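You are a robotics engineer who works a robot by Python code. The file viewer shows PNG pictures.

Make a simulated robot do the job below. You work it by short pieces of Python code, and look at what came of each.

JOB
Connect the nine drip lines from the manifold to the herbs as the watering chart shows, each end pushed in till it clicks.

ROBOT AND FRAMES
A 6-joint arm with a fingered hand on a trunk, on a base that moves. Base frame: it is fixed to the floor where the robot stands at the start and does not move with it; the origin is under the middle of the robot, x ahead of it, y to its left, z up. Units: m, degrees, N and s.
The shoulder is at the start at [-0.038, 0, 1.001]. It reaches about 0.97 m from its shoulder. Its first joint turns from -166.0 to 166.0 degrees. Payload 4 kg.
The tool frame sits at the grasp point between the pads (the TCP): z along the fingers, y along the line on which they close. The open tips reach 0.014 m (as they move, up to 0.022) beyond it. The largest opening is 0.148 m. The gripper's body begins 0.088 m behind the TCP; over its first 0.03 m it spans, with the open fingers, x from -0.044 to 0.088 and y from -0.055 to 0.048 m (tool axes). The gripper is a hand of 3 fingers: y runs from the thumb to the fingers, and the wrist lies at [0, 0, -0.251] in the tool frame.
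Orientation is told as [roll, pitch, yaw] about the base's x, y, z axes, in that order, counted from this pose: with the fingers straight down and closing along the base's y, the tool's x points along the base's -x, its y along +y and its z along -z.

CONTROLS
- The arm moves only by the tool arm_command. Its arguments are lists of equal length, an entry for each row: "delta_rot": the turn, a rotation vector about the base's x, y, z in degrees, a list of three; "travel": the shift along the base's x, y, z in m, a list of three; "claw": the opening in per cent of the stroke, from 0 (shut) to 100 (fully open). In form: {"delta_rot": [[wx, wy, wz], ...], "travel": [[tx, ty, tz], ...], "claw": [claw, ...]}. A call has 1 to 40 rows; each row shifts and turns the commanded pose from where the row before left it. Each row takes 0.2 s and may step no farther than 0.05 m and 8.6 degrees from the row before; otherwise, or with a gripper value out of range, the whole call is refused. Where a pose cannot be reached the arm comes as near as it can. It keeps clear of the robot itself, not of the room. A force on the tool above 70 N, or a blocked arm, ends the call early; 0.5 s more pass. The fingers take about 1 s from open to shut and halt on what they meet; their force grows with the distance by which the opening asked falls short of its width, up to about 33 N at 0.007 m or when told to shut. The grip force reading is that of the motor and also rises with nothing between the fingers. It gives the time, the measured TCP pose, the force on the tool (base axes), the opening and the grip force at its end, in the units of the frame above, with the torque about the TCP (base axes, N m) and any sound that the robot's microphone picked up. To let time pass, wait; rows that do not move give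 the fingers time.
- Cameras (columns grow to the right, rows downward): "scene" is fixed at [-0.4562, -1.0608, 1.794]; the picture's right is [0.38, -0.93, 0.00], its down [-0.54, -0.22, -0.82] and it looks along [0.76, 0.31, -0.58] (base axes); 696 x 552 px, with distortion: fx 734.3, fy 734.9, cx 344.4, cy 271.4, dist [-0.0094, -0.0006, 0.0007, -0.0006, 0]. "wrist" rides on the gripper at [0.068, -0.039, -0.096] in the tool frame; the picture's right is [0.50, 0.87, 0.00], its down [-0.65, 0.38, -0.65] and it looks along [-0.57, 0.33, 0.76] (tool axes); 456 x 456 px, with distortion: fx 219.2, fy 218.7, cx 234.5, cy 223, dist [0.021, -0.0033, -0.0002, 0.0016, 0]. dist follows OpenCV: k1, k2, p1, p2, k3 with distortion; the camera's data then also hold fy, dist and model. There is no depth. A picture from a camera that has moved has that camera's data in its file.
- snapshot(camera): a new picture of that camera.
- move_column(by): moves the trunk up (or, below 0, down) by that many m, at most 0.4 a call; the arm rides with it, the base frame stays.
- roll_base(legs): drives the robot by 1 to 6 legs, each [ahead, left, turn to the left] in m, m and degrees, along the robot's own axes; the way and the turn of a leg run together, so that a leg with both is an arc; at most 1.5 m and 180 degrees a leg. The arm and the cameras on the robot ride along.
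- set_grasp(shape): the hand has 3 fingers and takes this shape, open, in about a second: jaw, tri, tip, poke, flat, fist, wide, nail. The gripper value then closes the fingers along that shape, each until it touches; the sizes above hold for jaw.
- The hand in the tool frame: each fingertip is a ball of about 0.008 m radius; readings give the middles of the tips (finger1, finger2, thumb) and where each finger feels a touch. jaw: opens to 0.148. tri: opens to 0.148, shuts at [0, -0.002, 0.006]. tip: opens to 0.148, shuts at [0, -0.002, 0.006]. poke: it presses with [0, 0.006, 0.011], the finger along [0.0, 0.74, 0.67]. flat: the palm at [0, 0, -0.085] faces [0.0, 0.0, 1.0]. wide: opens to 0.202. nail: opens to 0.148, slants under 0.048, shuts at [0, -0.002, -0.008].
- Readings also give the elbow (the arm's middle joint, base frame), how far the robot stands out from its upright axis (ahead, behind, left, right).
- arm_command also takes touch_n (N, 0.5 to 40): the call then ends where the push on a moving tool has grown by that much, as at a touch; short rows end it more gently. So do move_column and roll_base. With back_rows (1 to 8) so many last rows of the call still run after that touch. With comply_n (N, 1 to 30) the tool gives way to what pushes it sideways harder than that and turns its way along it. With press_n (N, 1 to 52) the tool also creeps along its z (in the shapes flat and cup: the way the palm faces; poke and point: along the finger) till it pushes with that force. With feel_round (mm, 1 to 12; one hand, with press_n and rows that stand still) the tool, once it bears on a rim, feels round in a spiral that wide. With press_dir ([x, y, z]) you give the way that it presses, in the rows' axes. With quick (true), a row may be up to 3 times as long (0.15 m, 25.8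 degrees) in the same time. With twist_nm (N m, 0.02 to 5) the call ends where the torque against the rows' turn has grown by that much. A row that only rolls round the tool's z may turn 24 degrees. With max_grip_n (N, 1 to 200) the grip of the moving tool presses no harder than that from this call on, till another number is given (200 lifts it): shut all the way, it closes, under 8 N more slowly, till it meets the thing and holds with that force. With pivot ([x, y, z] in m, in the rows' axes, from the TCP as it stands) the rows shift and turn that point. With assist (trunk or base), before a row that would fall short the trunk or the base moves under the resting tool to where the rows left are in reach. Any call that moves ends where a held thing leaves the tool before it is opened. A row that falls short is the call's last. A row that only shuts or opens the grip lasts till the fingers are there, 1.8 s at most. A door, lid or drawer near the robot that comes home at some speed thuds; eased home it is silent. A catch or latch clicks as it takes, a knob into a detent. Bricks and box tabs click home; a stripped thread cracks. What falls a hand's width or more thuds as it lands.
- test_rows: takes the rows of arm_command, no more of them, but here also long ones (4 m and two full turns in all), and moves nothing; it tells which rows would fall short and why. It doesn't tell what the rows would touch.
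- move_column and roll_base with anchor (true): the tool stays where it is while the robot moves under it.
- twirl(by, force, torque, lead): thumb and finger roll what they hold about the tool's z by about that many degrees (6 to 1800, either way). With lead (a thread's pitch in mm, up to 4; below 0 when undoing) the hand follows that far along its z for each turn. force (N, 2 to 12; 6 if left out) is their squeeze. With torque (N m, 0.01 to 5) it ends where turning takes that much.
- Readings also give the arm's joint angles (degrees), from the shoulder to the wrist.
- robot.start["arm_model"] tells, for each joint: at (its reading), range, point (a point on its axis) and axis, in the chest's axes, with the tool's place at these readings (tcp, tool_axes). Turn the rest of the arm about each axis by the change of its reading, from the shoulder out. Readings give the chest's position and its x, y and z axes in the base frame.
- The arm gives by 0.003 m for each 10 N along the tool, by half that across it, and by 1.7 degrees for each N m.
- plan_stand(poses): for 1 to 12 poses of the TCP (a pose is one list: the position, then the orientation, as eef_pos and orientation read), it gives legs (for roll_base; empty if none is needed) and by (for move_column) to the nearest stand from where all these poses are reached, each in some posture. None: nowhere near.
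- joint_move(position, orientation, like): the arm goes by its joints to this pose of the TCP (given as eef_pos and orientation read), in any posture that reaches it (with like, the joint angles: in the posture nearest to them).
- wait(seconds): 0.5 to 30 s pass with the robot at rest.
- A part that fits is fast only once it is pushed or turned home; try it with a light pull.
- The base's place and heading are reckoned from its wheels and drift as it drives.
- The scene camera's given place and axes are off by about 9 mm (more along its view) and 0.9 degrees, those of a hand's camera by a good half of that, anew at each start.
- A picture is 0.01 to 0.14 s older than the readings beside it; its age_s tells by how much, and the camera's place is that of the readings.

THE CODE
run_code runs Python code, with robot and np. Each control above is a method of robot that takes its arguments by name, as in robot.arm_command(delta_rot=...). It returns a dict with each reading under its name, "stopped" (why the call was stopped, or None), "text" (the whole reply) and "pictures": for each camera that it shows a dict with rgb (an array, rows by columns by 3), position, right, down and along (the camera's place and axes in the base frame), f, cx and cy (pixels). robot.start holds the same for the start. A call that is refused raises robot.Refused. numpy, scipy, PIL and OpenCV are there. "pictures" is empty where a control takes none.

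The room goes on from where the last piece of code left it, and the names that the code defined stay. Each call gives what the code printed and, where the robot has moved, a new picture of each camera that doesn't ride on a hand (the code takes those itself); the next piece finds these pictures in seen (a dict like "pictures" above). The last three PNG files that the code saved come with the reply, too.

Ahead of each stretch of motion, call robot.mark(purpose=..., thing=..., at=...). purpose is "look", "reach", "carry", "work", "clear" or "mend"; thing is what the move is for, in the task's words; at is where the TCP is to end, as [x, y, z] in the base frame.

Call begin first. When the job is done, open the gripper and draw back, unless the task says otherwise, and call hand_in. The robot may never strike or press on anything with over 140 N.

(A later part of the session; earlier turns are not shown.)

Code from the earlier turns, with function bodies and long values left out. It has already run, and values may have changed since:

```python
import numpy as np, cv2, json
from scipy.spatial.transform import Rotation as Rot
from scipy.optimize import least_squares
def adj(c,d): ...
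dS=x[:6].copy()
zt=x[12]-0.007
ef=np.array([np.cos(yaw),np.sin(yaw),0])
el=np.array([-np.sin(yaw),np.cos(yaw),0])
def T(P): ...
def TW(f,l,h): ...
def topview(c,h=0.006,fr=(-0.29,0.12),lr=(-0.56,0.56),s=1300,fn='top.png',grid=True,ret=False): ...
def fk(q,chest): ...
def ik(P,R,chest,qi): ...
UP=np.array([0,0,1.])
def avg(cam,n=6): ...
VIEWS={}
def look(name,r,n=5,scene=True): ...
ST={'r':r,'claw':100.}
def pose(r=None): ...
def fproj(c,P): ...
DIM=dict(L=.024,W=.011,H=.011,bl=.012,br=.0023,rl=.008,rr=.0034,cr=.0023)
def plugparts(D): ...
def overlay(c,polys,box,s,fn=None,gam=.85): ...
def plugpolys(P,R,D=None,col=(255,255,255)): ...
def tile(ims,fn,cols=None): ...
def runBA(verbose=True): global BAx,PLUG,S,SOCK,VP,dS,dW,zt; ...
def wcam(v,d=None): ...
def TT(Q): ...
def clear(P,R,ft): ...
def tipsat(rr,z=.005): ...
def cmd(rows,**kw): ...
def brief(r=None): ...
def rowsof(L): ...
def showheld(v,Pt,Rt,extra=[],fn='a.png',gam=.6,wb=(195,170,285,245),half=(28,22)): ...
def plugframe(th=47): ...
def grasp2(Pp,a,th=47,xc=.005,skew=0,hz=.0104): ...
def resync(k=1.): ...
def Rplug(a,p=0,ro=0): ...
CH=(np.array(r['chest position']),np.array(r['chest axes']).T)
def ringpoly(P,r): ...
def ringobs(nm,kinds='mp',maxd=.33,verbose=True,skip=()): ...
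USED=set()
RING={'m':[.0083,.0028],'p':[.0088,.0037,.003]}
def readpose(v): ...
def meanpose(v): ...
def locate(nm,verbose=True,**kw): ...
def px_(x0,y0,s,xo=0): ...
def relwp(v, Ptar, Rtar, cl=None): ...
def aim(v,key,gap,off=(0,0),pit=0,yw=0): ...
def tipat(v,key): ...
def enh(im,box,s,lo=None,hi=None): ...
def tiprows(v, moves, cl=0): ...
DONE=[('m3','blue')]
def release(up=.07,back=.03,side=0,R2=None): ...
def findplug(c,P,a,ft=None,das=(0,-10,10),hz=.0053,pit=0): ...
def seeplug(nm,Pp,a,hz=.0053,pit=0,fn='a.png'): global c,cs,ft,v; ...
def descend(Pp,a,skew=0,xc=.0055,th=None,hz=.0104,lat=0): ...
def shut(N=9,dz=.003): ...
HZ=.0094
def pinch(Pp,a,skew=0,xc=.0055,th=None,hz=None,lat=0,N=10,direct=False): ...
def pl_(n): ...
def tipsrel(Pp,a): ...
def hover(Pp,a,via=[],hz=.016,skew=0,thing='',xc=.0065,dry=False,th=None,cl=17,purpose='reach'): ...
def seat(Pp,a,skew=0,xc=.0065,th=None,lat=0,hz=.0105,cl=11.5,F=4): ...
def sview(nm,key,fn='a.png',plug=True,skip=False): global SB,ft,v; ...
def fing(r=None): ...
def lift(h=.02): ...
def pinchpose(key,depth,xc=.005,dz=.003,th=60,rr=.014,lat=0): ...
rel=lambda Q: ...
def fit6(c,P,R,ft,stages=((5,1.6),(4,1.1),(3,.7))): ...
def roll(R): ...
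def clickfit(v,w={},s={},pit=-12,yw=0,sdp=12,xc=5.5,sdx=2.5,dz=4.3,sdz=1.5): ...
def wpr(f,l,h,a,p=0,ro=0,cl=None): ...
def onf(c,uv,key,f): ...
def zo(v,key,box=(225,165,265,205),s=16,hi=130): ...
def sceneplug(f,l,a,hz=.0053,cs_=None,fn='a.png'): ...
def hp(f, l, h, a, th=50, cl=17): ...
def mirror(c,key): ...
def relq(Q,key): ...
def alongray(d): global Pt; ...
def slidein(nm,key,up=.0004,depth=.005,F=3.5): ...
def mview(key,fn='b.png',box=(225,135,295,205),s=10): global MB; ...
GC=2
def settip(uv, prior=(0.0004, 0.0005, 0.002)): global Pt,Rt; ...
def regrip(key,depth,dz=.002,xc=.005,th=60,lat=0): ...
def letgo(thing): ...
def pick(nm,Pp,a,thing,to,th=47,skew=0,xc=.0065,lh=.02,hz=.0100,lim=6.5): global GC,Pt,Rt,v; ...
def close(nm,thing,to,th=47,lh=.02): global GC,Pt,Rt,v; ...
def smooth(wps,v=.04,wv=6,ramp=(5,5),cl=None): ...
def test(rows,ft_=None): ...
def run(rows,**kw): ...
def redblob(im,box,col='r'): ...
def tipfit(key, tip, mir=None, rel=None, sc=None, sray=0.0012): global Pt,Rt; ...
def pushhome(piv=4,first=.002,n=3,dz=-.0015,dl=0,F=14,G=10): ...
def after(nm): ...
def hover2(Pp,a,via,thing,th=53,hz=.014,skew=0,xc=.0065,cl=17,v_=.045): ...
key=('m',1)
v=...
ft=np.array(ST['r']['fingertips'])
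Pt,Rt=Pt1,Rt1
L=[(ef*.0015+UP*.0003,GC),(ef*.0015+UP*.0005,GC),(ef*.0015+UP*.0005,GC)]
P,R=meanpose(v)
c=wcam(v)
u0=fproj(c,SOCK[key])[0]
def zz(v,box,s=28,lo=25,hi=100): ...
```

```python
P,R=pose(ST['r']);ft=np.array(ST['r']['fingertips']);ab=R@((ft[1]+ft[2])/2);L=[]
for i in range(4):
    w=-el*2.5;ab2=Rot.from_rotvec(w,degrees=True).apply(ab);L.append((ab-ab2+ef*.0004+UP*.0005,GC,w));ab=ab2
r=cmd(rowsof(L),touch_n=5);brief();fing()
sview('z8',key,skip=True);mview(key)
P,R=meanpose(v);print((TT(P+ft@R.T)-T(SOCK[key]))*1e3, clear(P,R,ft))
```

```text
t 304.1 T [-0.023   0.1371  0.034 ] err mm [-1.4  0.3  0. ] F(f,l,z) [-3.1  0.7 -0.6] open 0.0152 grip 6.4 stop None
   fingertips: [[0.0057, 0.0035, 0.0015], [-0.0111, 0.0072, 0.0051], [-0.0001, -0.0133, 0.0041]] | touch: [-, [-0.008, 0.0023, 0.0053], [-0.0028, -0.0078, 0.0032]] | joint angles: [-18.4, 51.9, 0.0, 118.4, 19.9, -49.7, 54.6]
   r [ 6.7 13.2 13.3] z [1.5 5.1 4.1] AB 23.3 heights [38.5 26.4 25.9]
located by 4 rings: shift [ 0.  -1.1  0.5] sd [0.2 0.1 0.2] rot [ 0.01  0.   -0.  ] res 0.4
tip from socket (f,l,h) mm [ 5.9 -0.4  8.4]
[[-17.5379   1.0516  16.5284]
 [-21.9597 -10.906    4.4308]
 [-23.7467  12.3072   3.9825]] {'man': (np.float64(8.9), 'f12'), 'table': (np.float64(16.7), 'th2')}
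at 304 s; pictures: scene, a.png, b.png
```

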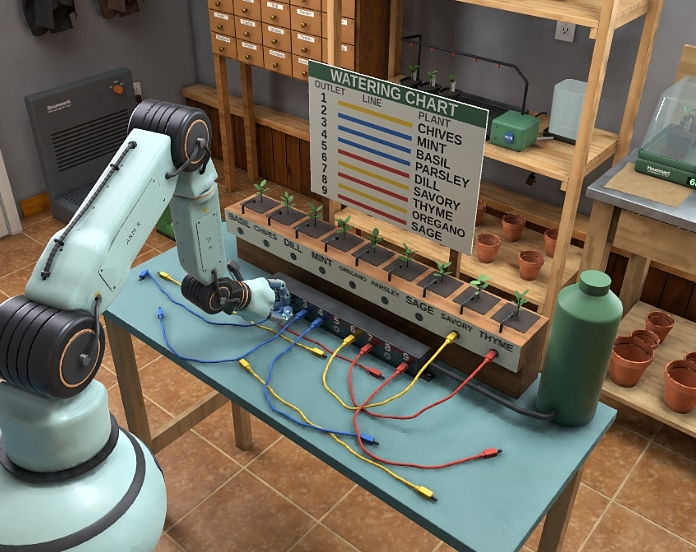

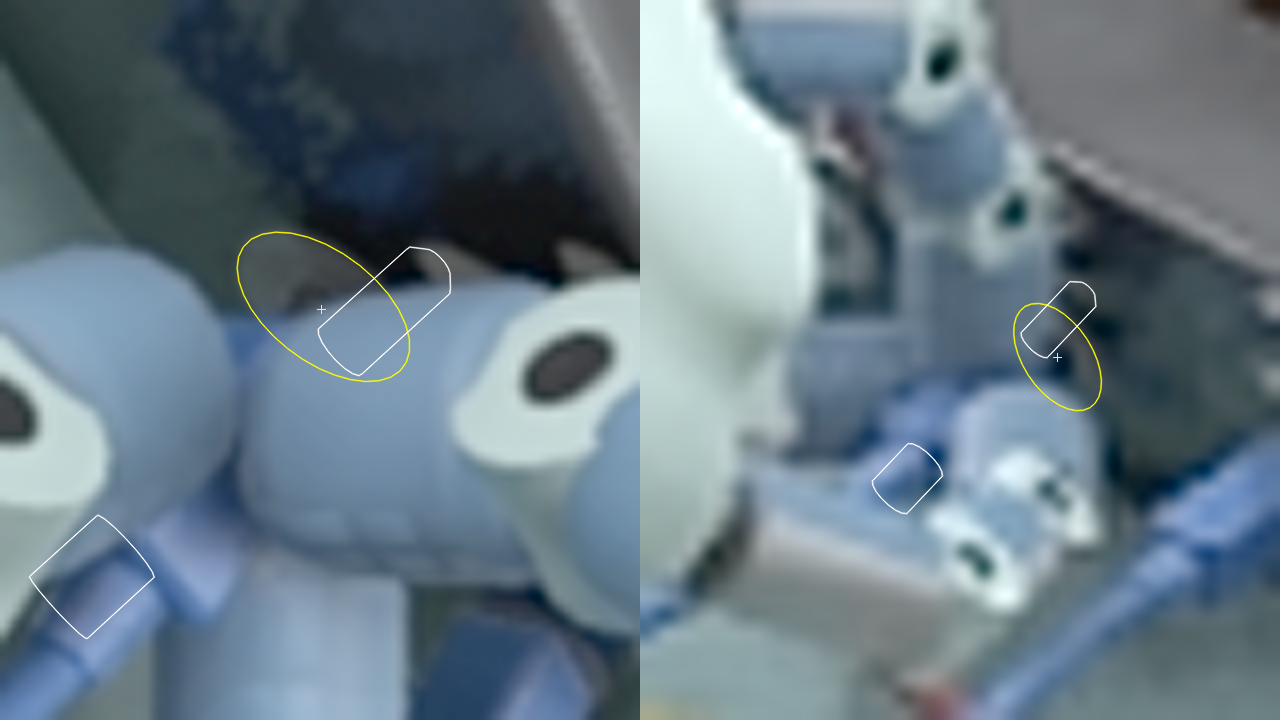

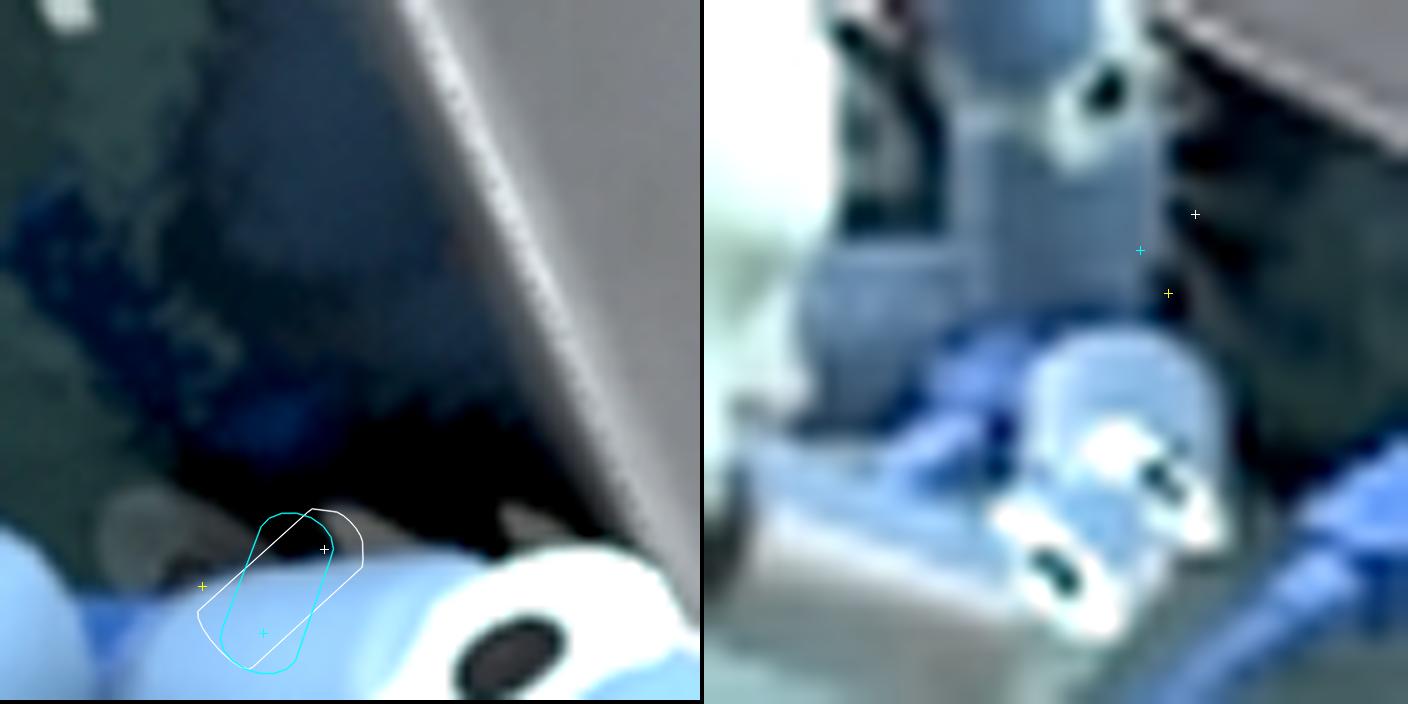

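```python
r=pushhome(piv=3,dz=-.001,n=3,F=14,G=11);after('z9')
```

```text
t 305.5 T [-0.0157  0.1375  0.0332] err mm [-4.4  1.7  0.2] F(f,l,z) [-9.6  0.7  4.2] open 0.0145 grip 11.3 stop None
   fingertips: [[0.0018, 0.0005, -0.0009], [-0.0105, 0.0062, 0.0037], [0.0004, -0.0121, 0.0042]] | touch: [[-0.0002, -0.0025, 0.0077], [-0.0088, 0.0017, 0.0043], [-0.0024, -0.0079, 0.0037]] | joint angles: [-18.3, 53.6, 0.0, 117.4, 19.5, -53.3, 54.7] | heard: snap
   r [ 1.8 12.2 12.1] z [-0.9  3.7  4.2] AB 21.3 heights [35.2 26.4 25.9]
located by 3 rings: shift [ 0.3 -1.5  0.2] sd [0.2 0.2 0.2] rot [-0.05  0.06  0.08] res 0.3
tip from socket (f,l,h) mm [13.5 -0.6  9.8]
tips rel socket [[-15.1, 1.2, 13.9], [-15.3, -10.1, 5.2], [-15.2, 11.2, 4.6]]
at 305 s; pictures: scene, a.png, top.png
```

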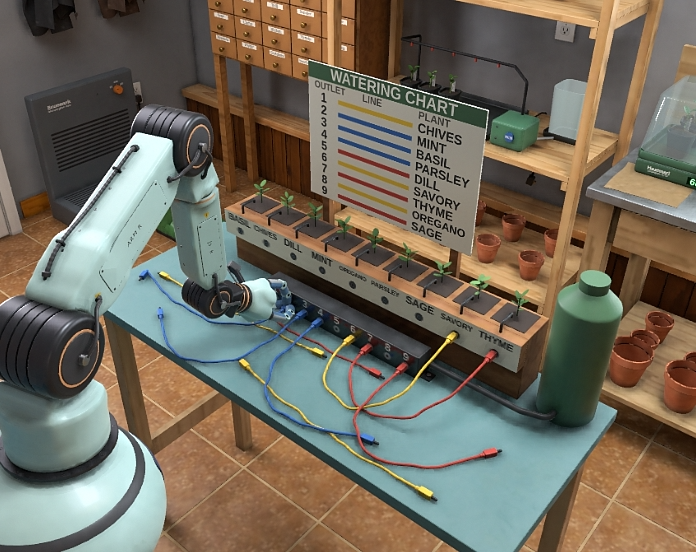

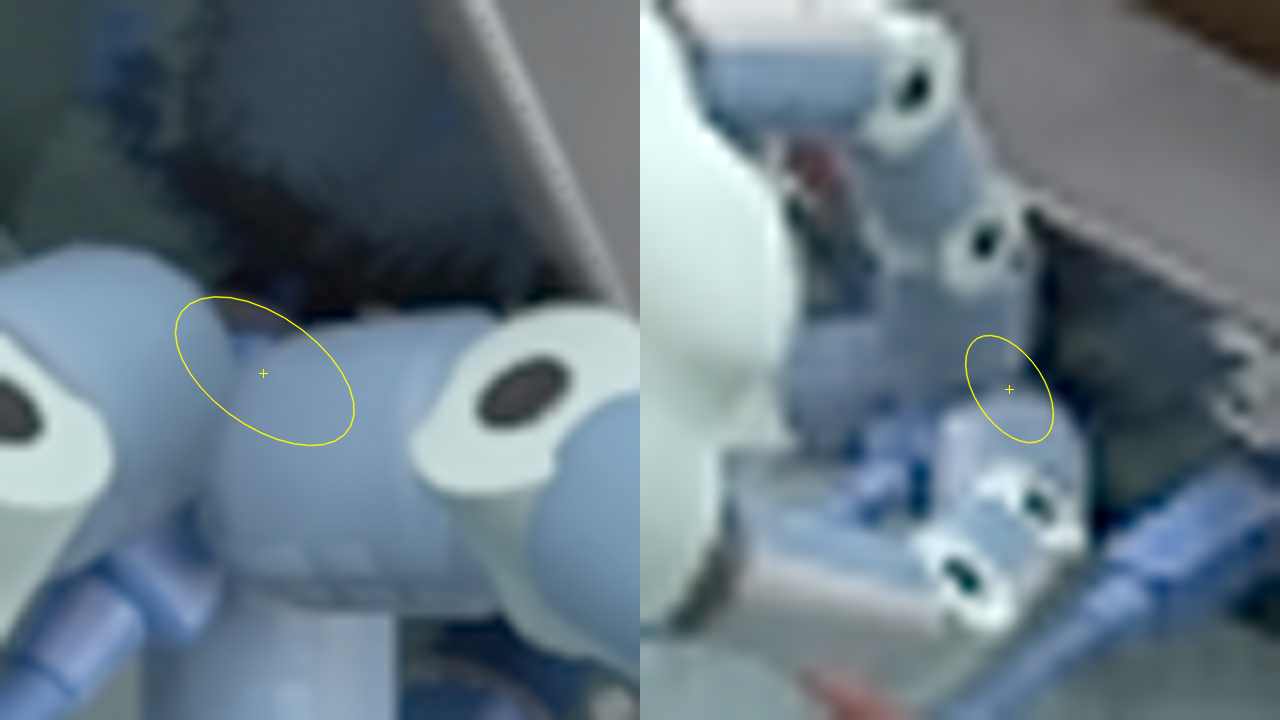

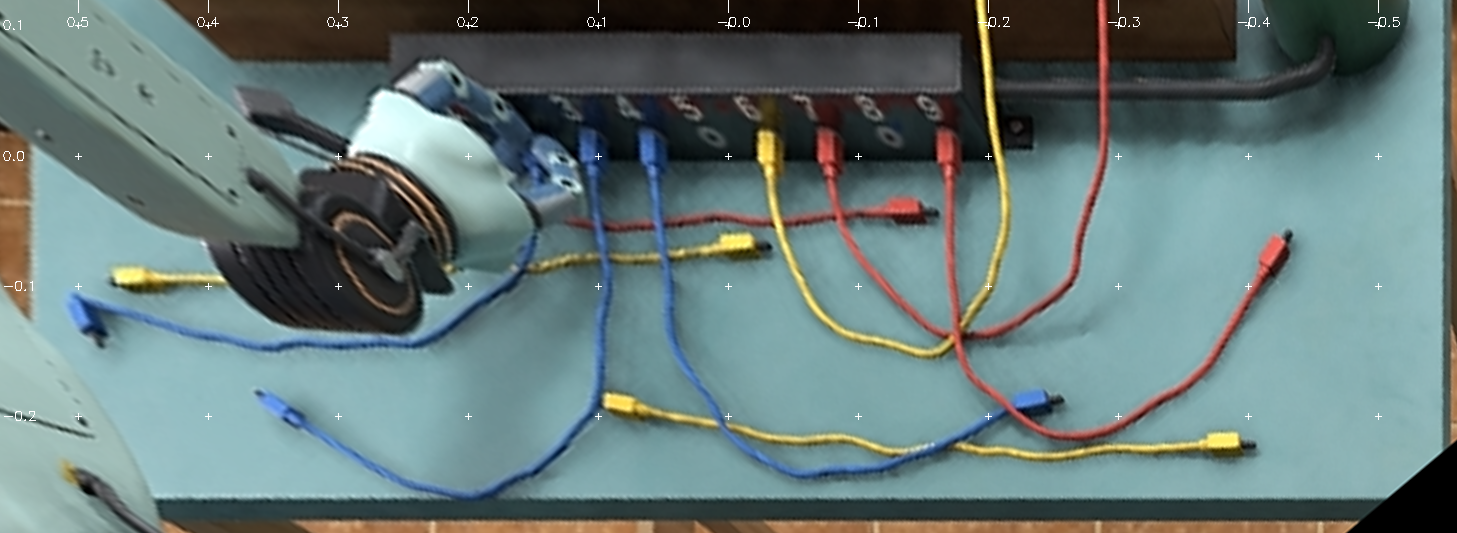

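```python
USED.add(key);DONE.append('outlet 2 blue');print(DONE)
s=avg('scene',16);cs=adj(s,dS);u=fproj(cs,TW(-.12,.49,.005))[0].astype(int)
a=enh(cs['rgb'],(u[0]-20,u[1]-20,u[0]+35,u[1]+25),14,lo=20,hi=230)
b=topview(cs,fr=(-.18,-.05),lr=(.40,.56),s=4500,fn=None,ret=True)
tile([a,b],'a.png');print(u)
for a0 in(-170,-150,-130):
    P2,a2,e=findplug(cs,TW(-.124,.493,.0053),a0,None,hz=.0053);print(T(P2),a2,e)
overlay(cs,plugpolys(P2,Rplug(a2)),(u[0]-20,u[1]-20,u[0]+35,u[1]+25),14,'b.png')
```

```text
[('m3', 'blue'), ('THYME', 'red'), 'outlet 7 red (line 7 complete)', 'SAVORY yellow', 'outlet 6 yellow (line 6 complete)', 'outlet 4 blue', 'outlet 9 red', 'outlet 2 blue']
[145 274]
[-0.1243  0.4935  0.0053] -154.30319613490784 10.558755734513571
[-0.1243  0.4935  0.0053] -154.30028530923093 10.558724828110448
[-0.1243  0.4935  0.0053] -154.2964324272395 10.558777357069763
at 305 s; pictures: a.png, b.png
```

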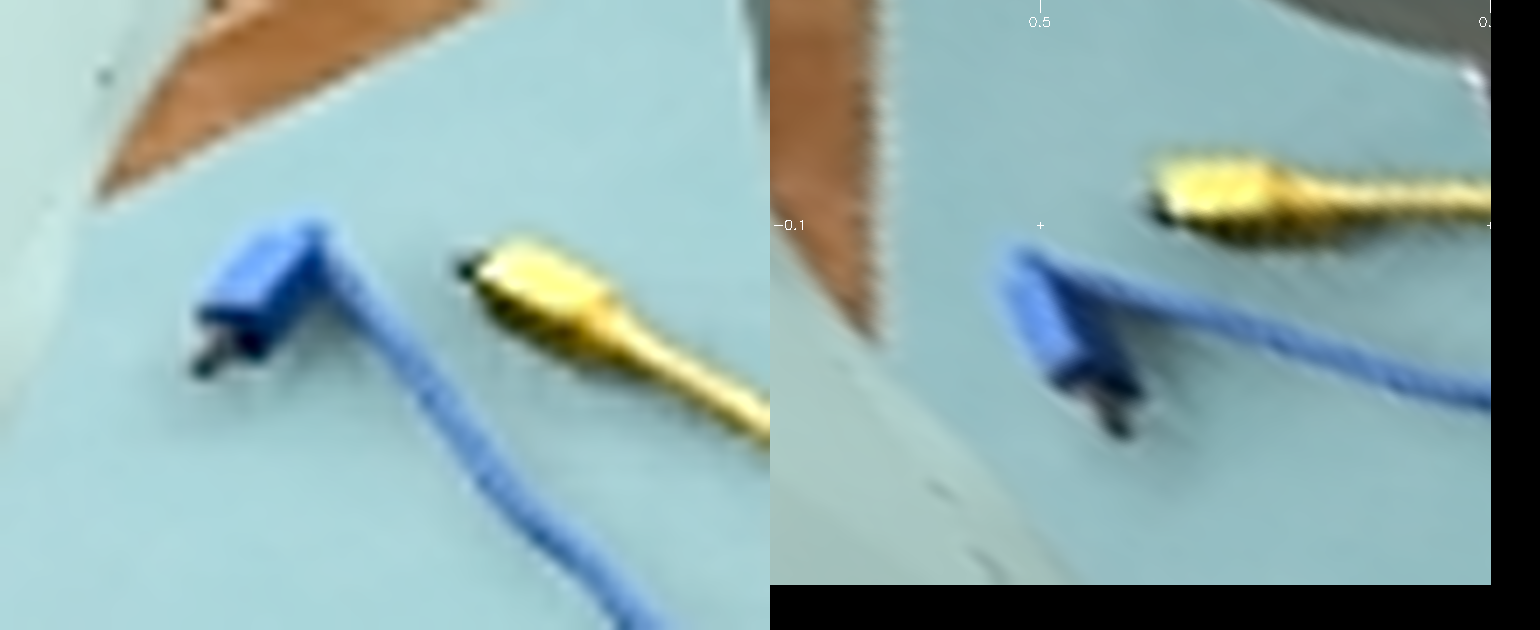

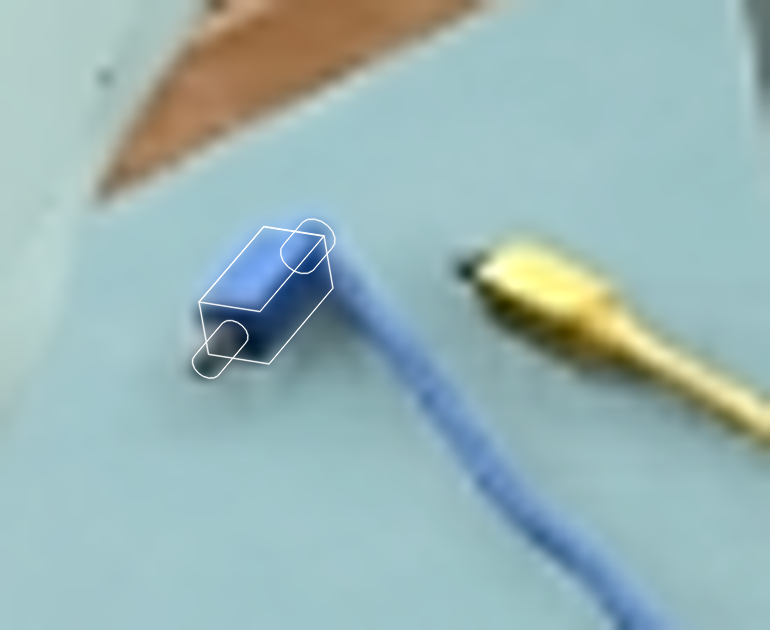

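```python
print([ (j['range']) for j in robot.start['arm_model']['joints']] if 'joints' in robot.start['arm_model'] else robot.start['arm_model'])
q0=np.array(ST['r']['joint angles'])
for th in(47,40,33):
  for sgn,end in((1,206),(-1,-154)):
    q=q0.copy();out=[]
    for a in np.linspace(0,end,24):
        P,R,_=hp(-.118,.496,.012,a,th);q,e=ik(P,R,CH,q);out.append((round(a),q.round().astype(int).tolist(),round(e,4)))
    print(th,sgn);[print('   ',o) for o in out[11::3]]
```

```text
{'at': [56.43, 9.65, 0.0, 67.61, 9.48, 96.33, -144.87], 'range': [[-164.0, 164.0], [-84.0, 118.0], [0.0, 0.0], [2.0, 147.0], [-164.0, 164.0], [-115.0, 115.0], [-172.0, 172.0]], 'point': [[0.03, 0.0, -0.1675], [0.03, 0.0, 0.0], [0.0404, -0.0157, 0.1107], [0.0854, -0.0835, 0.3627], [0.1404, -0.1664, 0.4242], [0.2672, -0.3574, 0.476], [0.2809, -0.3574, 0.4074]], 'axis': [[0.0, 0.0, -1.0], [0.8332, 0.5529, 0.0], [0.0, 0.0, 0.0], [0.8332, 0.5529, 0.0], [0.5393, -0.8127, 0.2205], [0.8018, 0.5756, 0.1606], [0.1965, 0.0, -0.9805]], 'slides': [False, False, False, False, False, False, False], 'tcp': [0.3164, -0.3574, 0.2302], 'tool_axes': [[-0.9805, -0.0001, -0.1965], [-0.0001, 1.0, 0.0], [0.1965, 0.0, -0.9805]]}
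47 1
    (99, [-106, -192, 0, 361, 231, -232, 13], np.float64(0.0))
    (125, [-105, -210, 0, 395, 234, -241, -17], np.float64(0.0))
    (152, [-107, -225, 0, 422, 227, -243, -43], np.float64(0.1389))
    (179, [-110, -226, 0, 422, 215, -252, -61], np.float64(0.2923))
    (206, [-116, -227, 0, 422, 199, -257, -82], np.float64(0.3876))
47 -1
    (-74, [-132, -224, 0, 422, 150, -247, 213], np.float64(0.2037))
    (-94, [-129, -225, 0, 422, 159, -253, 227], np.float64(0.3092))
    (-114, [-125, -227, 0, 422, 171, -257, 243], np.float64(0.3803))
    (-134, [-120, -227, 0, 422, 185, -259, 260], np.float64(0.4078))
    (-154, [-116, -227, 0, 422, 199, -257, 278], np.float64(0.3876))
40 1
    (99, [-108, 108, 0, 122, -109, -189, 325], np.float64(0.0))
    (125, [-107, 120, 0, 93, -129, -216, 326], np.float64(0.0))
    (152, [-108, 134, 0, 62, -139, -241, 318], np.float64(0.1019))
    (179, [-112, 133, 0, 62, -149, -248, 299], np.float64(0.2362))
    (206, [-116, 132, 0, 62, -163, -253, 278], np.float64(0.3183))
40 -1
    (-74, [-130, 135, 0, 62, 154, -244, 212], np.float64(0.1574))
    (-94, [-128, 134, 0, 62, 163, -250, 227], np.float64(0.2498))
    (-114, [-124, 133, 0, 62, 173, -253, 243], np.float64(0.3115))
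    (-134, [-120, 132, 0, 62, 185, -254, 260], np.float64(0.3354))
    (-154, [-116, 132, 0, 62, 197, -253, 278], np.float64(0.3183))
33 1
    (99, [-110, 107, 0, 119, 57, -112, 159], np.float64(0.0))
    (125, [-109, 118, 0, 95, 44, -87, 151], np.float64(0.0))
    (152, [-110, 133, 0, 62, 36, -61, 140], np.float64(0.0664))
    (179, [-113, 132, 0, 62, 27, -54, 119], np.float64(0.1796))
    (206, [-117, 132, 0, 62, 15, -50, 97], np.float64(0.2481))
33 -1
    (-74, [-129, 134, 0, 62, 159, -242, 211], np.float64(0.1114))
    (-94, [-126, 133, 0, 62, 167, -246, 227], np.float64(0.1896))
    (-114, [-124, 132, 0, 62, 175, -249, 243], np.float64(0.2416))
    (-134, [-120, 132, 0, 62, 185, -250, 260], np.float64(0.2619))
    (-154, [-117, 132, 0, 62, 195, -249, 277], np.float64(0.248))
at 305 s; pictures: none, as the robot has not moved
```

```python
q0=np.array(robot.start['arm_model']['at'])
qq=np.array(ST['r']['joint angles']);print(fk(qq,CH)[0],pose(ST['r'])[0])
def sweepik(f,l,h,heads,th,step=1):
    q=np.array(ST['r']['joint angles'])
    for i,a in enumerate(heads):
        P,R,_=hp(f,l,h,a,th);q,e=ik(P,R,CH,q)
        if i%step==0 or i==len(heads)-1: print('   ',round(a),q.round().astype(int).tolist(),round(e,4),clear(P,R,tipsat(.021)))
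for th in(47,40):
    print(th);sweepik(-.118,.496,.012,np.linspace(0,206,25),th,3)
```

```text
[ 0.7075 -0.4438  0.8313] [ 0.7082 -0.4419  0.8321]
47
    0 [-57, 64, 0, 81, 89, -41, 15] 0.0 {'table': (np.float64(2.1), 'f22')}
    26 [-51, 59, 0, 94, 45, -30, 34] 0.0 {'table': (np.float64(2.1), 'f22')}
    52 [-42, 57, 0, 97, -12, -25, 62] 0.0 {'table': (np.float64(2.1), 'f22')}
    77 [-34, 60, 0, 88, -73, -29, 97] 0.0 {'table': (np.float64(2.1), 'f22')}
    103 [-30, 67, 0, 69, -114, -47, 116] 0.0 {'table': (np.float64(2.1), 'f22')}
    129 [-30, 83, 0, 31, -135, -76, 124] 0.0 {'planter': (np.float64(8.6), 'wrist'), 'plants': (np.float64(2.5), 'wrist'), 'table': (np.float64(2.1), 'f22')}
    154 [-32, 91, 0, 12, -144, -94, 116] 0.1533 {'planter': (np.float64(-6.9), 'wrist'), 'plants': (np.float64(-7.8), 'wrist'), 'table': (np.float64(2.1), 'f22')}
    180 [-36, 90, 0, 12, -156, -103, 99] 0.2976 {'table': (np.float64(2.1), 'f22')}
    206 [-41, 89, 0, 12, -171, -108, 78] 0.3876 {'table': (np.float64(2.1), 'f22')}
40
    0 [-55, 62, 0, 79, 101, -36, 3] 0.0 {'table': (np.float64(2.1), 'f22')}
    26 [-50, 58, 0, 91, 61, -21, 17] 0.0 {'table': (np.float64(2.1), 'f22')}
    52 [-43, 56, 0, 93, -16, -13, 67] 0.0 {'table': (np.float64(2.1), 'f22')}
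    77 [-36, 59, 0, 85, -91, -23, 116] 0.0 {'table': (np.float64(2.1), 'f22')}
    103 [-33, 65, 0, 68, -124, -43, 126] 0.0 {'table': (np.float64(2.1), 'f22')}
    129 [-32, 79, 0, 37, -141, -71, 127] 0.0 {'plants': (np.float64(17.4), 'wrist'), 'table': (np.float64(2.1), 'f22')}
    154 [-34, 90, 0, 12, -149, -92, 117] 0.1146 {'planter': (np.float64(20.1), 'wrist'), 'plants': (np.float64(9.8), 'wrist'), 'table': (np.float64(2.1), 'f22')}
    180 [-37, 89, 0, 12, -160, -99, 99] 0.2408 {'table': (np.float64(2.1), 'f22')}
    206 [-42, 88, 0, 12, -173, -104, 78] 0.3183 {'table': (np.float64(2.1), 'f22')}
at 305 s; pictures: none, as the robot has not moved
```

```python
print(tipsat(.02))
def thp(f,l,h,a=95,th=53,ro=-22,cl=17,tip=None):
    # hand pose with the thumb tip's middle at (f,l,h), hand rolled so that only the thumb is low
    R=Rplug(a,0,ro)@plugframe(th).T;tip=tipsat(.0195)[2] if tip is None else tip
    return (TW(f,l,h)-R@tip,R,cl)
q=np.array(ST['r']['joint angles'])
for w in [hp(-.075,.16,.07,10,55),hp(-.12,.32,.085,50,53),thp(-.139,.450,.045,90),thp(-.139,.461,.0105),thp(-.137,.5,.0105),thp(-.126,.525,.0105)]:
    q,e=ik(w[0],w[1],CH,q);print(q.round(),round(e,4),clear(w[0],w[1],tipsat(.02)),(TT(w[0]+tipsat(.02)@w[1].T)*1e3).round(0).tolist())
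```

```text
[array([0.0173, 0.01  , 0.005 ]), array([-0.0173,  0.01  ,  0.005 ]), array([ 0.   , -0.02 ,  0.005])]
[-19.  44.   0. 131.  10. -55.  59.] 0.0 {} [[-59.0, 162.0, 94.0], [-73.0, 143.0, 69.0], [-79.0, 177.0, 70.0]]
[-24.  42.   0. 124. -29. -44.  64.] 0.0 {} [[-108.0, 333.0, 109.0], [-107.0, 308.0, 84.0], [-133.0, 331.0, 85.0]]
[-30.  54.   0. 102. -57. -42.  52.] 0.0 {} [[-132.0, 468.0, 73.0], [-107.0, 450.0, 57.0], [-139.0, 450.0, 45.0]]
[-29.  60.   0.  96. -64. -43.  54.] 0.0 {'table': (np.float64(1.6), 'th2')} [[-133.0, 479.0, 39.0], [-107.0, 464.0, 23.0], [-139.0, 461.0, 10.0]]
[-33.  62.   0.  90. -64. -40.  58.] 0.0 {'table': (np.float64(1.6), 'th2')} [[-131.0, 518.0, 39.0], [-105.0, 503.0, 23.0], [-137.0, 500.0, 10.0]]
[-34.  64.   0.  85. -66. -38.  63.] 0.0 {'table': (np.float64(1.6), 'th2')} [[-120.0, 543.0, 39.0], [-94.0, 528.0, 23.0], [-126.0, 525.0, 10.0]]
at 305 s; pictures: none, as the robot has not moved
```

```python
letgo('blue drip line end in outlet 2')
wps=[hp(-.075,.16,.07,10,55),hp(-.12,.32,.085,50,53),thp(-.139,.445,.048,90),thp(-.139,.457,.024)]
rows=smooth(wps,.045,wv=7.8,ramp=(1.5,3))
if test(rows,tipsat(.021)):
    robot.mark(purpose='reach',thing='free end of blue drip line 2',at=list(wps[-1][0]));run(rows)
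    Pp,a=seeplug('k1',TW(-.1243,.4935,.0053),206)
```

```text
t 306.9 T [-0.0294  0.1363  0.0311] err mm [-0.7 -0.7 -1.9] F(f,l,z) [-0.3  0.2  0.5] open 0.0232 grip 0.1 stop None
   fingertips: [[0.0092, 0.0048, 0.0018], [-0.0147, 0.0083, 0.0054], [-0.0001, -0.0168, 0.0047]] | joint angles: [-18.9, 53.5, 0.0, 119.7, 19.7, -55.7, 55.6]
   r [10.4 16.9 16.8] z [1.8 5.4 4.7] AB 29.0 heights [38.7 21.4 21.1]
rows 15 min [-29.  41.   0.  97. -65. -56.  49.] max [-19.  58.   0. 132.  17. -42.  65.] step 8.7 {'man': (19.3, 'f12', 1), 'table': (14.4, 'th2', 15)}
every row is in reach
t 310.4 T [-0.1253  0.4598  0.0393] err mm [ 1.8 -0.7 -0.8] F(f,l,z) [-0.3  0.1  0.4] open 0.0241 grip 0.0 stop None
   fingertips: [[0.0173, 0.0108, 0.0063], [-0.0183, 0.0096, 0.0054], [0.0, -0.0197, 0.0069]] | joint angles: [-29.0, 57.7, 0.0, 97.1, -65.2, -42.3, 55.2]
   r [20.4 20.7 19.7] z [6.3 5.4 6.9] AB 34.6 heights [51.2 34.2 22. ]
plug [-0.1251  0.4991  0.0053] head -154.5 e 10.4 shift [-0.8  5.6  0. ]
at 310 s; pictures: scene, a.png
```

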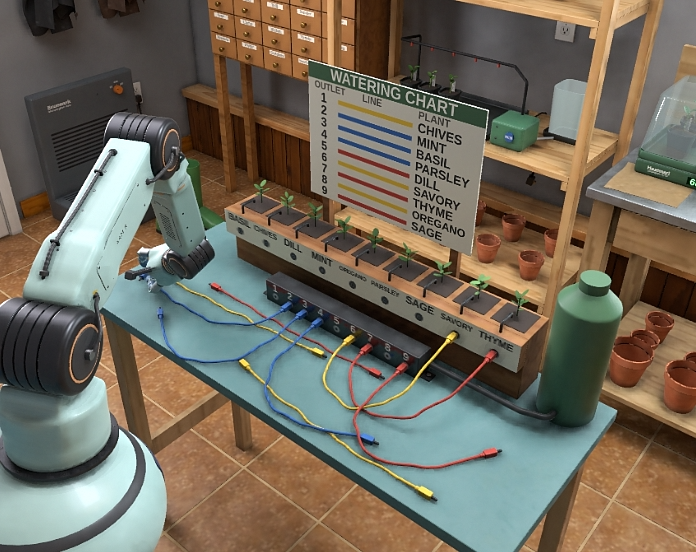

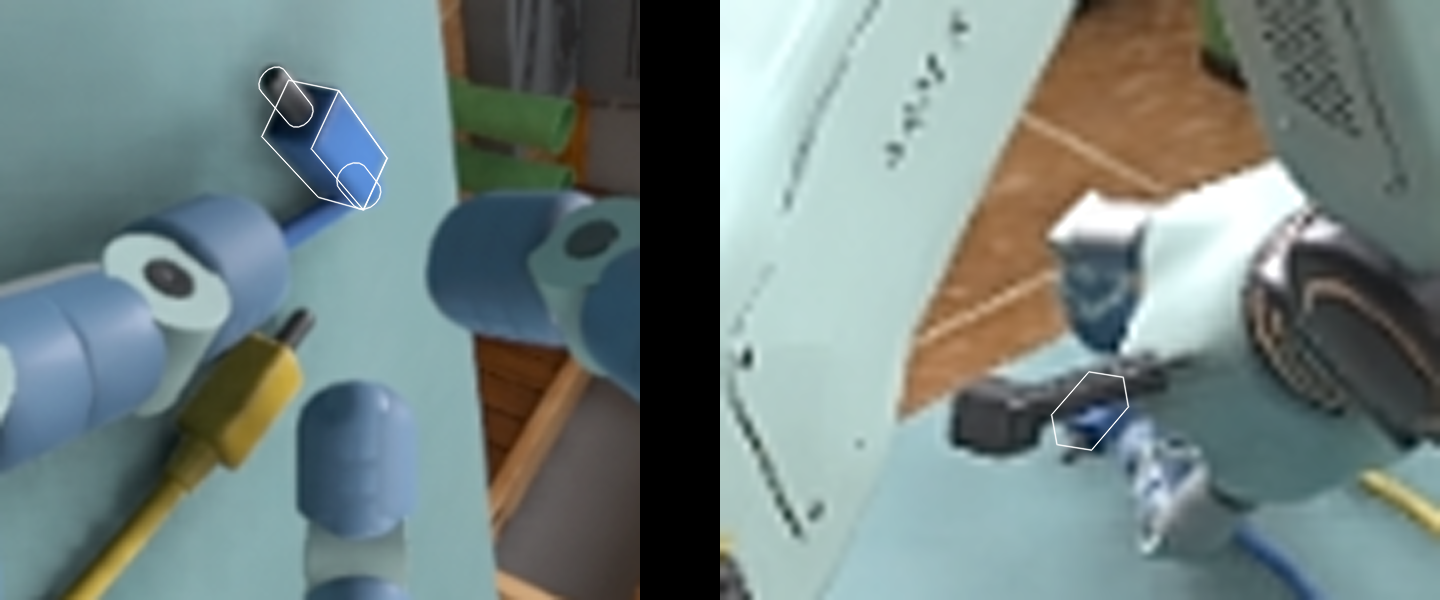

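```python
resync();tp=np.array(ST['r']['fingertips'])[2]
wps=[thp(-.140,.470,.0118,tip=tp),thp(-.140,.490,.0118,tip=tp),thp(-.137,.509,.0118,tip=tp),thp(-.128,.527,.0118,tip=tp)]
rows=smooth(wps,.009,wv=5,ramp=(1.5,1.5),cl=17)
print(test(rows,np.array(ST['r']['fingertips'])))
robot.mark(purpose='mend',thing='swing the kinked free end of blue drip line 2 straight',at=list(wps[-1][0]));run(rows)
v=look('k2',ST['r']);overlay(wcam(v),[],(150,130,330,290),5,'a.png')
```

```text
rows 10 min [-35.  58.   0.  85. -66. -42.  55.] max [-29.  63.   0.  96. -64. -38.  63.] step 1.9 {'table': (3.1, 'th2', 3)}
every row is in reach
True
t 312.7 T [-0.1191  0.5286  0.0317] err mm [-2.5  1.   2.6] F(f,l,z) [ 0.6 -0.2  0.8] open 0.0241 grip 0.0 stop None
   fingertips: [[0.0173, 0.0108, 0.0063], [-0.0183, 0.0096, 0.0054], [0.0, -0.0197, 0.0069]] | joint angles: [-34.7, 62.5, 0.0, 86.3, -65.4, -37.7, 61.6]
   r [20.4 20.7 19.7] z [6.3 5.4 6.9] AB 34.6 heights [43.6 26.8 14.3]
at 313 s; pictures: scene, a.png
```

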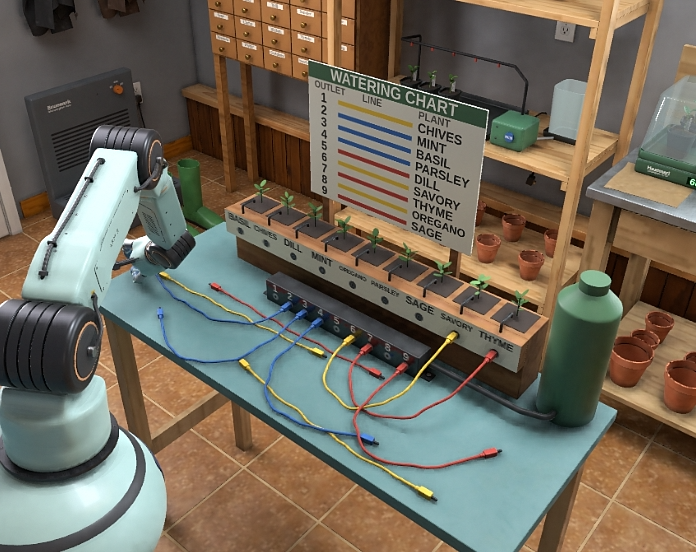

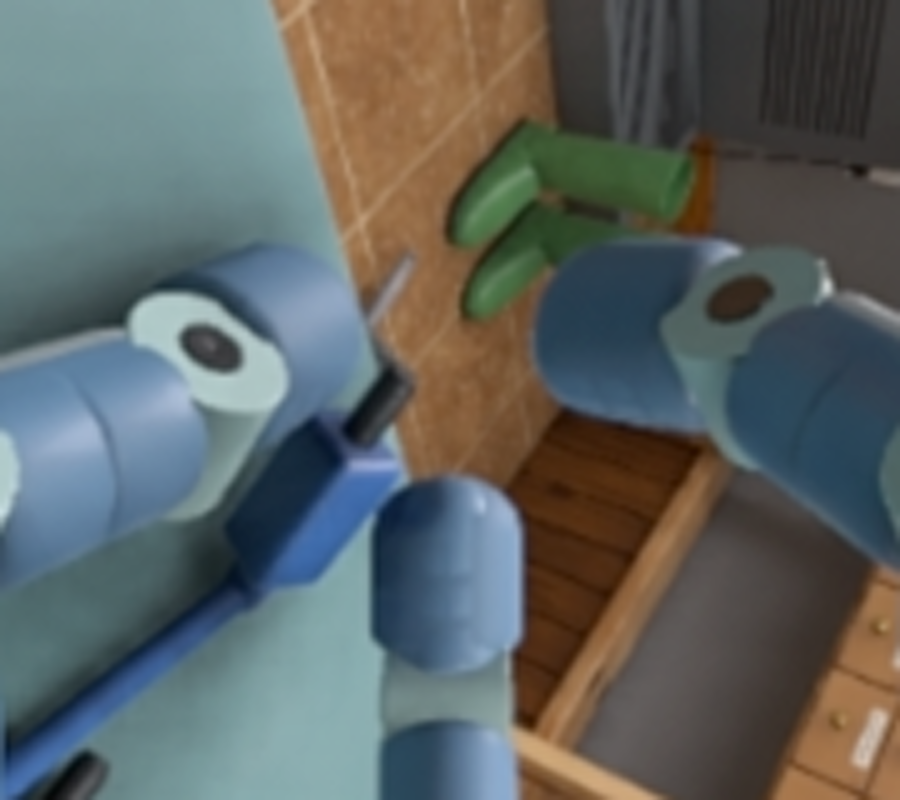

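```python
c=wcam(v);K=px_(150,130,5)
hL,hW,hH=DIM['L']/2,DIM['W']/2,DIM['H']/2
obs=[((hL+DIM['bl'],0,0),K(400,376)),((hL,0,0),K(360,438)),((hL,hW,-hH),K(320,413)),((hL,hW,hH),K(346,458)),((hL,-hW,hH),K(402,468)),((-hL,hW,-hH),K(226,527)),((-hL,hW,hH),K(268,588)),((-hL,-hW,hH),K(320,580))]
def fitpts(c,obs,P0_,a0,p0=0,r0=0,table=True):
    g=lambda x:(P0_+x[:3],Rplug(a0+x[3],p0+x[4],r0+x[5]))
    def res(x):
        P,R=g(x);o=np.concatenate([(fproj(c,P+R@np.array(q))[0]-u)/.7 for q,u in obs])
        if table:
            box,barb,rel,cab=plugparts(DIM);low=min((P+Q@R.T)[:,2].min() for Q in(box,barb,rel))-zt;o=np.r_[o,low/.001]
        return o
    s=least_squares(res,np.zeros(6),x_scale=[.001]*3+[3]*3);P,R=g(s.x);print(T(P),'head pitch roll',(np.array([a0,p0,r0])+s.x[3:]).round(1),s.fun.round(1));return P,R
Pk,Rk=fitpts(c,obs,TW(-.11,.52,.008),100,15,0)
P_,R_=fitpts(c,obs,TW(-.11,.52,.008),100,15,0,table=False)
overlay(c,plugpolys(Pk,Rk),(170,180,270,270),9,'a.png',gam=.6)
P,R=meanpose(v);ft=np.array(ST['r']['fingertips']);print(TT(P+ft@R.T),((P+ft@R.T-Pk)@Rk*1e3).round(1))
```

```text
[-0.0999  0.5245  0.0084] head pitch roll [141.4  25.1 -13.9] [ 1.1 -0.5  0.  -0.3 -3.  -1.8  0.9  1.8  2.2 -0.5  0.6  0.9 -1.7 -0.1  0.9  0.9 -2.5]
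[-0.0926  0.5284  0.0031] head pitch roll [136.4  23.2 -11.8] [ 0.3  0.7 -0.4  0.1 -2.3 -0.9  1.4  0.6  0.7 -0.4  1.3  1.  -1.  -1.6 -0.1  0.5]
[[-0.1237  0.5449  0.0431]
 [-0.0976  0.5276  0.0262]
 [-0.1298  0.5266  0.0138]] [[43.1 -5.3 17.3]
 [ 7.7 -7.5 14.7]
 [24.7 17.9 -1.3]]
at 313 s; pictures: a.png
```

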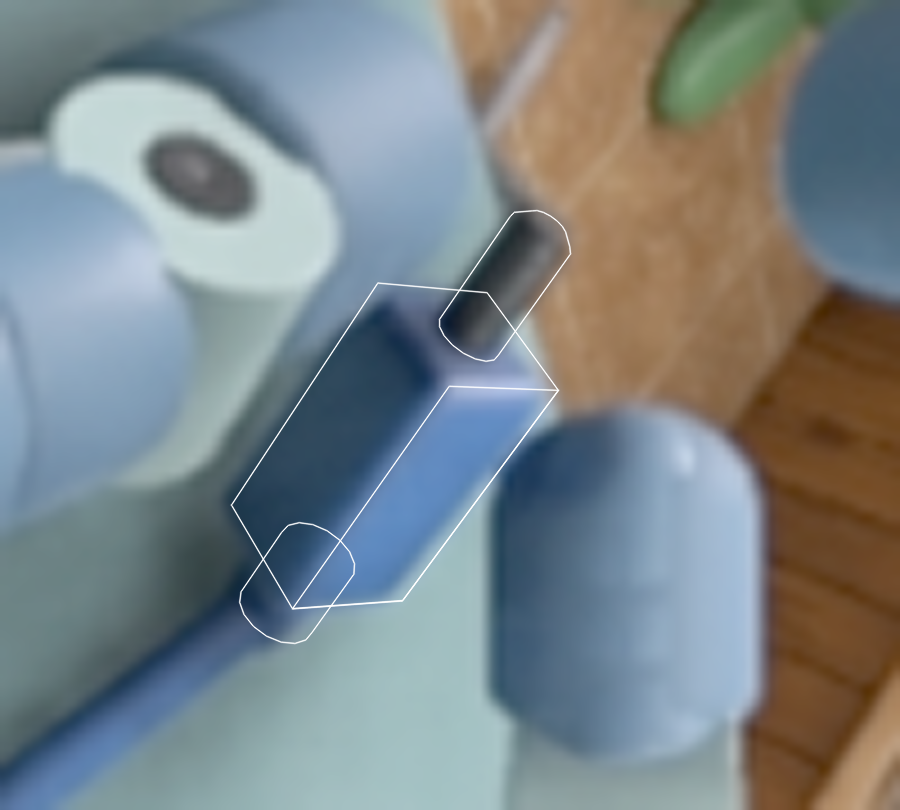

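```python
v=look('k2',ST['r'],n=10);c=wcam(v);cs=adj(v['s'],dS);u=fproj(cs,Pk)[0].astype(int)
print(relq(c['position'],('m',4))+[0,0,21.5])
tile([overlay(c,[],(150,150,270,300),5,gam=.6),overlay(cs,plugpolys(Pk,Rk),(u[0]-25,u[1]-25,u[0]+35,u[1]+30),13,gam=.8)],'a.png')
```

```text
[-212.1  464.3   88.7]
at 313 s; pictures: a.png
```

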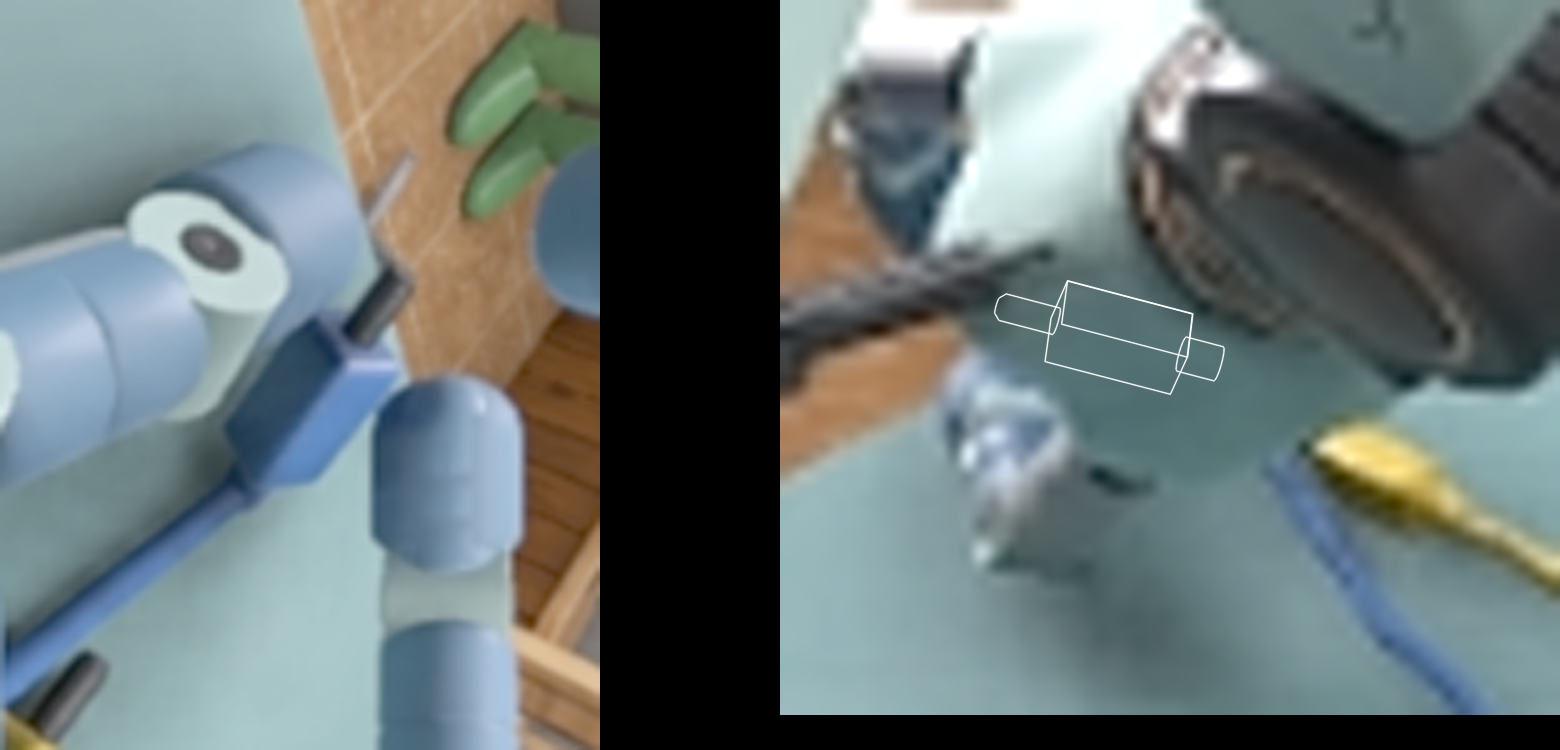

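```python
Pg,Rg=grasp2(TW(-.104,.520,.005),108,50,.0065,0,HZ);Pc,Rc_=ST['cmd']
wps=[(Pc+UP*.012-el*.003,Rc_,17),(Pg+UP*.019,Rg,17)]
rows=smooth(wps,.012,wv=6,ramp=(1.5,1.5),cl=17)
if test(rows,tipsat(.021)):
    robot.mark(purpose='reach',thing='free end of blue drip line 2',at=list(Pg));run(rows)
    v=look('k3',ST['r'],n=8);c=wcam(v);overlay(c,plugpolys(Pk,Rk),(160,150,300,280),7,'a.png',gam=.7)
```

```text
rows 7 min [ -35.   61.    0.   57. -119.  -55.   63.] max [-30.  71.   0.  86. -66. -38. 121.] step 14.2 {'table': (8.6, 'th2', 1)}
every row is in reach
t 314.9 T [-0.1058  0.5162  0.04  ] err mm [-3.3  0.8  1. ] F(f,l,z) [0.1 0.6 0.2] open 0.0241 grip 0.0 stop None
   fingertips: [[0.0173, 0.0108, 0.0063], [-0.0183, 0.0096, 0.0054], [0.0, -0.0197, 0.0069]] | joint angles: [-30.1, 70.5, 0.0, 58.1, -118.6, -54.9, 121.0]
   r [20.4 20.7 19.7] z [6.3 5.4 6.9] AB 34.6 heights [51.6 27.7 28.4]
at 315 s; pictures: scene, a.png
```

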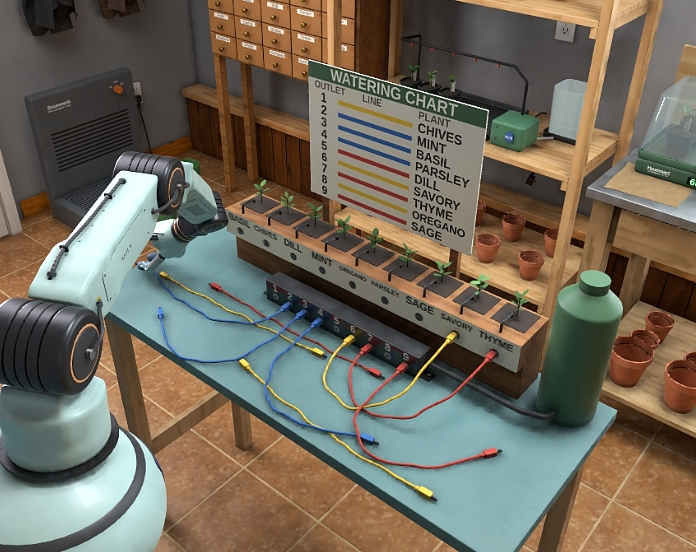

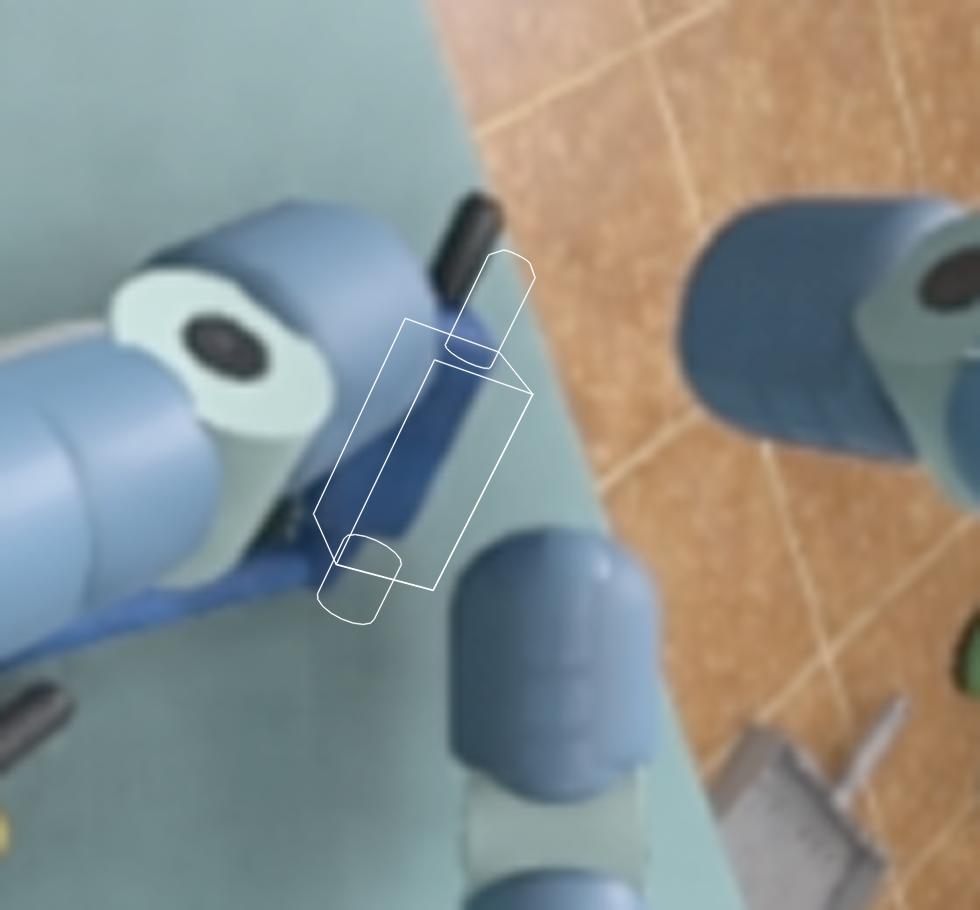

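```python
c2=wcam(VIEWS['k2']);c3=wcam(v);K3=px_(160,150,7)
def fitmv(views,P0_,a0,p0=0,r0=0,table=True,sc=1.):
    g=lambda x:(P0_+x[:3],Rplug(a0+x[3],p0+x[4],r0+x[5]))
    def res(x):
        P,R=g(x);o=np.concatenate([(fproj(c,P+R@np.array(q))[0]-u)/.7 for c,obs in views for q,u in obs])
        if table:
            box,barb,rel,cab=plugparts(DIM);low=min((P+Q@R.T)[:,2].min() for Q in(box,barb,rel))-zt;o=np.r_[o,low/.001]
        return o
    s=least_squares(res,np.zeros(6),x_scale=[.001]*3+[3]*3,loss='soft_l1');P,R=g(s.x);print(T(P),'head pitch roll',(np.array([a0,p0,r0])+s.x[3:]).round(1),s.fun.round(1));return P,R
obs2=obs+[((-hL-DIM['rl'],0,0),K(243,597))]
obs3=[((hL+DIM['bl'],0,0),K3(486,205)),((hL,0,0),K3(450,295)),((-hL-DIM['rl'],0,0),K3(320,580)),((hL,-hW,hH),K3(492,358)),((-hL,-hW,hH),K3(405,540))]
Pk,Rk=fitmv([(c2,obs2),(c3,obs3)],Pk,140,25,-14,table=False)
cs=adj(v['s'],dS);u=fproj(cs,Pk)[0].astype(int)
tile([overlay(c2,plugpolys(Pk,Rk),(180,185,260,265),6,gam=.6),overlay(c3,plugpolys(Pk,Rk),(180,165,260,245),6,gam=.6),overlay(cs,plugpolys(Pk,Rk),(u[0]-20,u[1]-20,u[0]+20,u[1]+20),12,gam=.8)],'a.png')
```

```text
[-0.1069  0.5205  0.0129] head pitch roll [144.9  27.7 -15.1] [ 1.6 -1.1 -0.4 -0.5 -4.5 -2.7 -0.4  3.1  2.7  0.  -1.8  0.3 -4.2  1.1 -0.   1.3  1.1 -2.4  0.5  0.1 -2.   3.3  0.1 -1.4  3.3 -1.2  0.9  3.5]
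at 315 s; pictures: a.png
```

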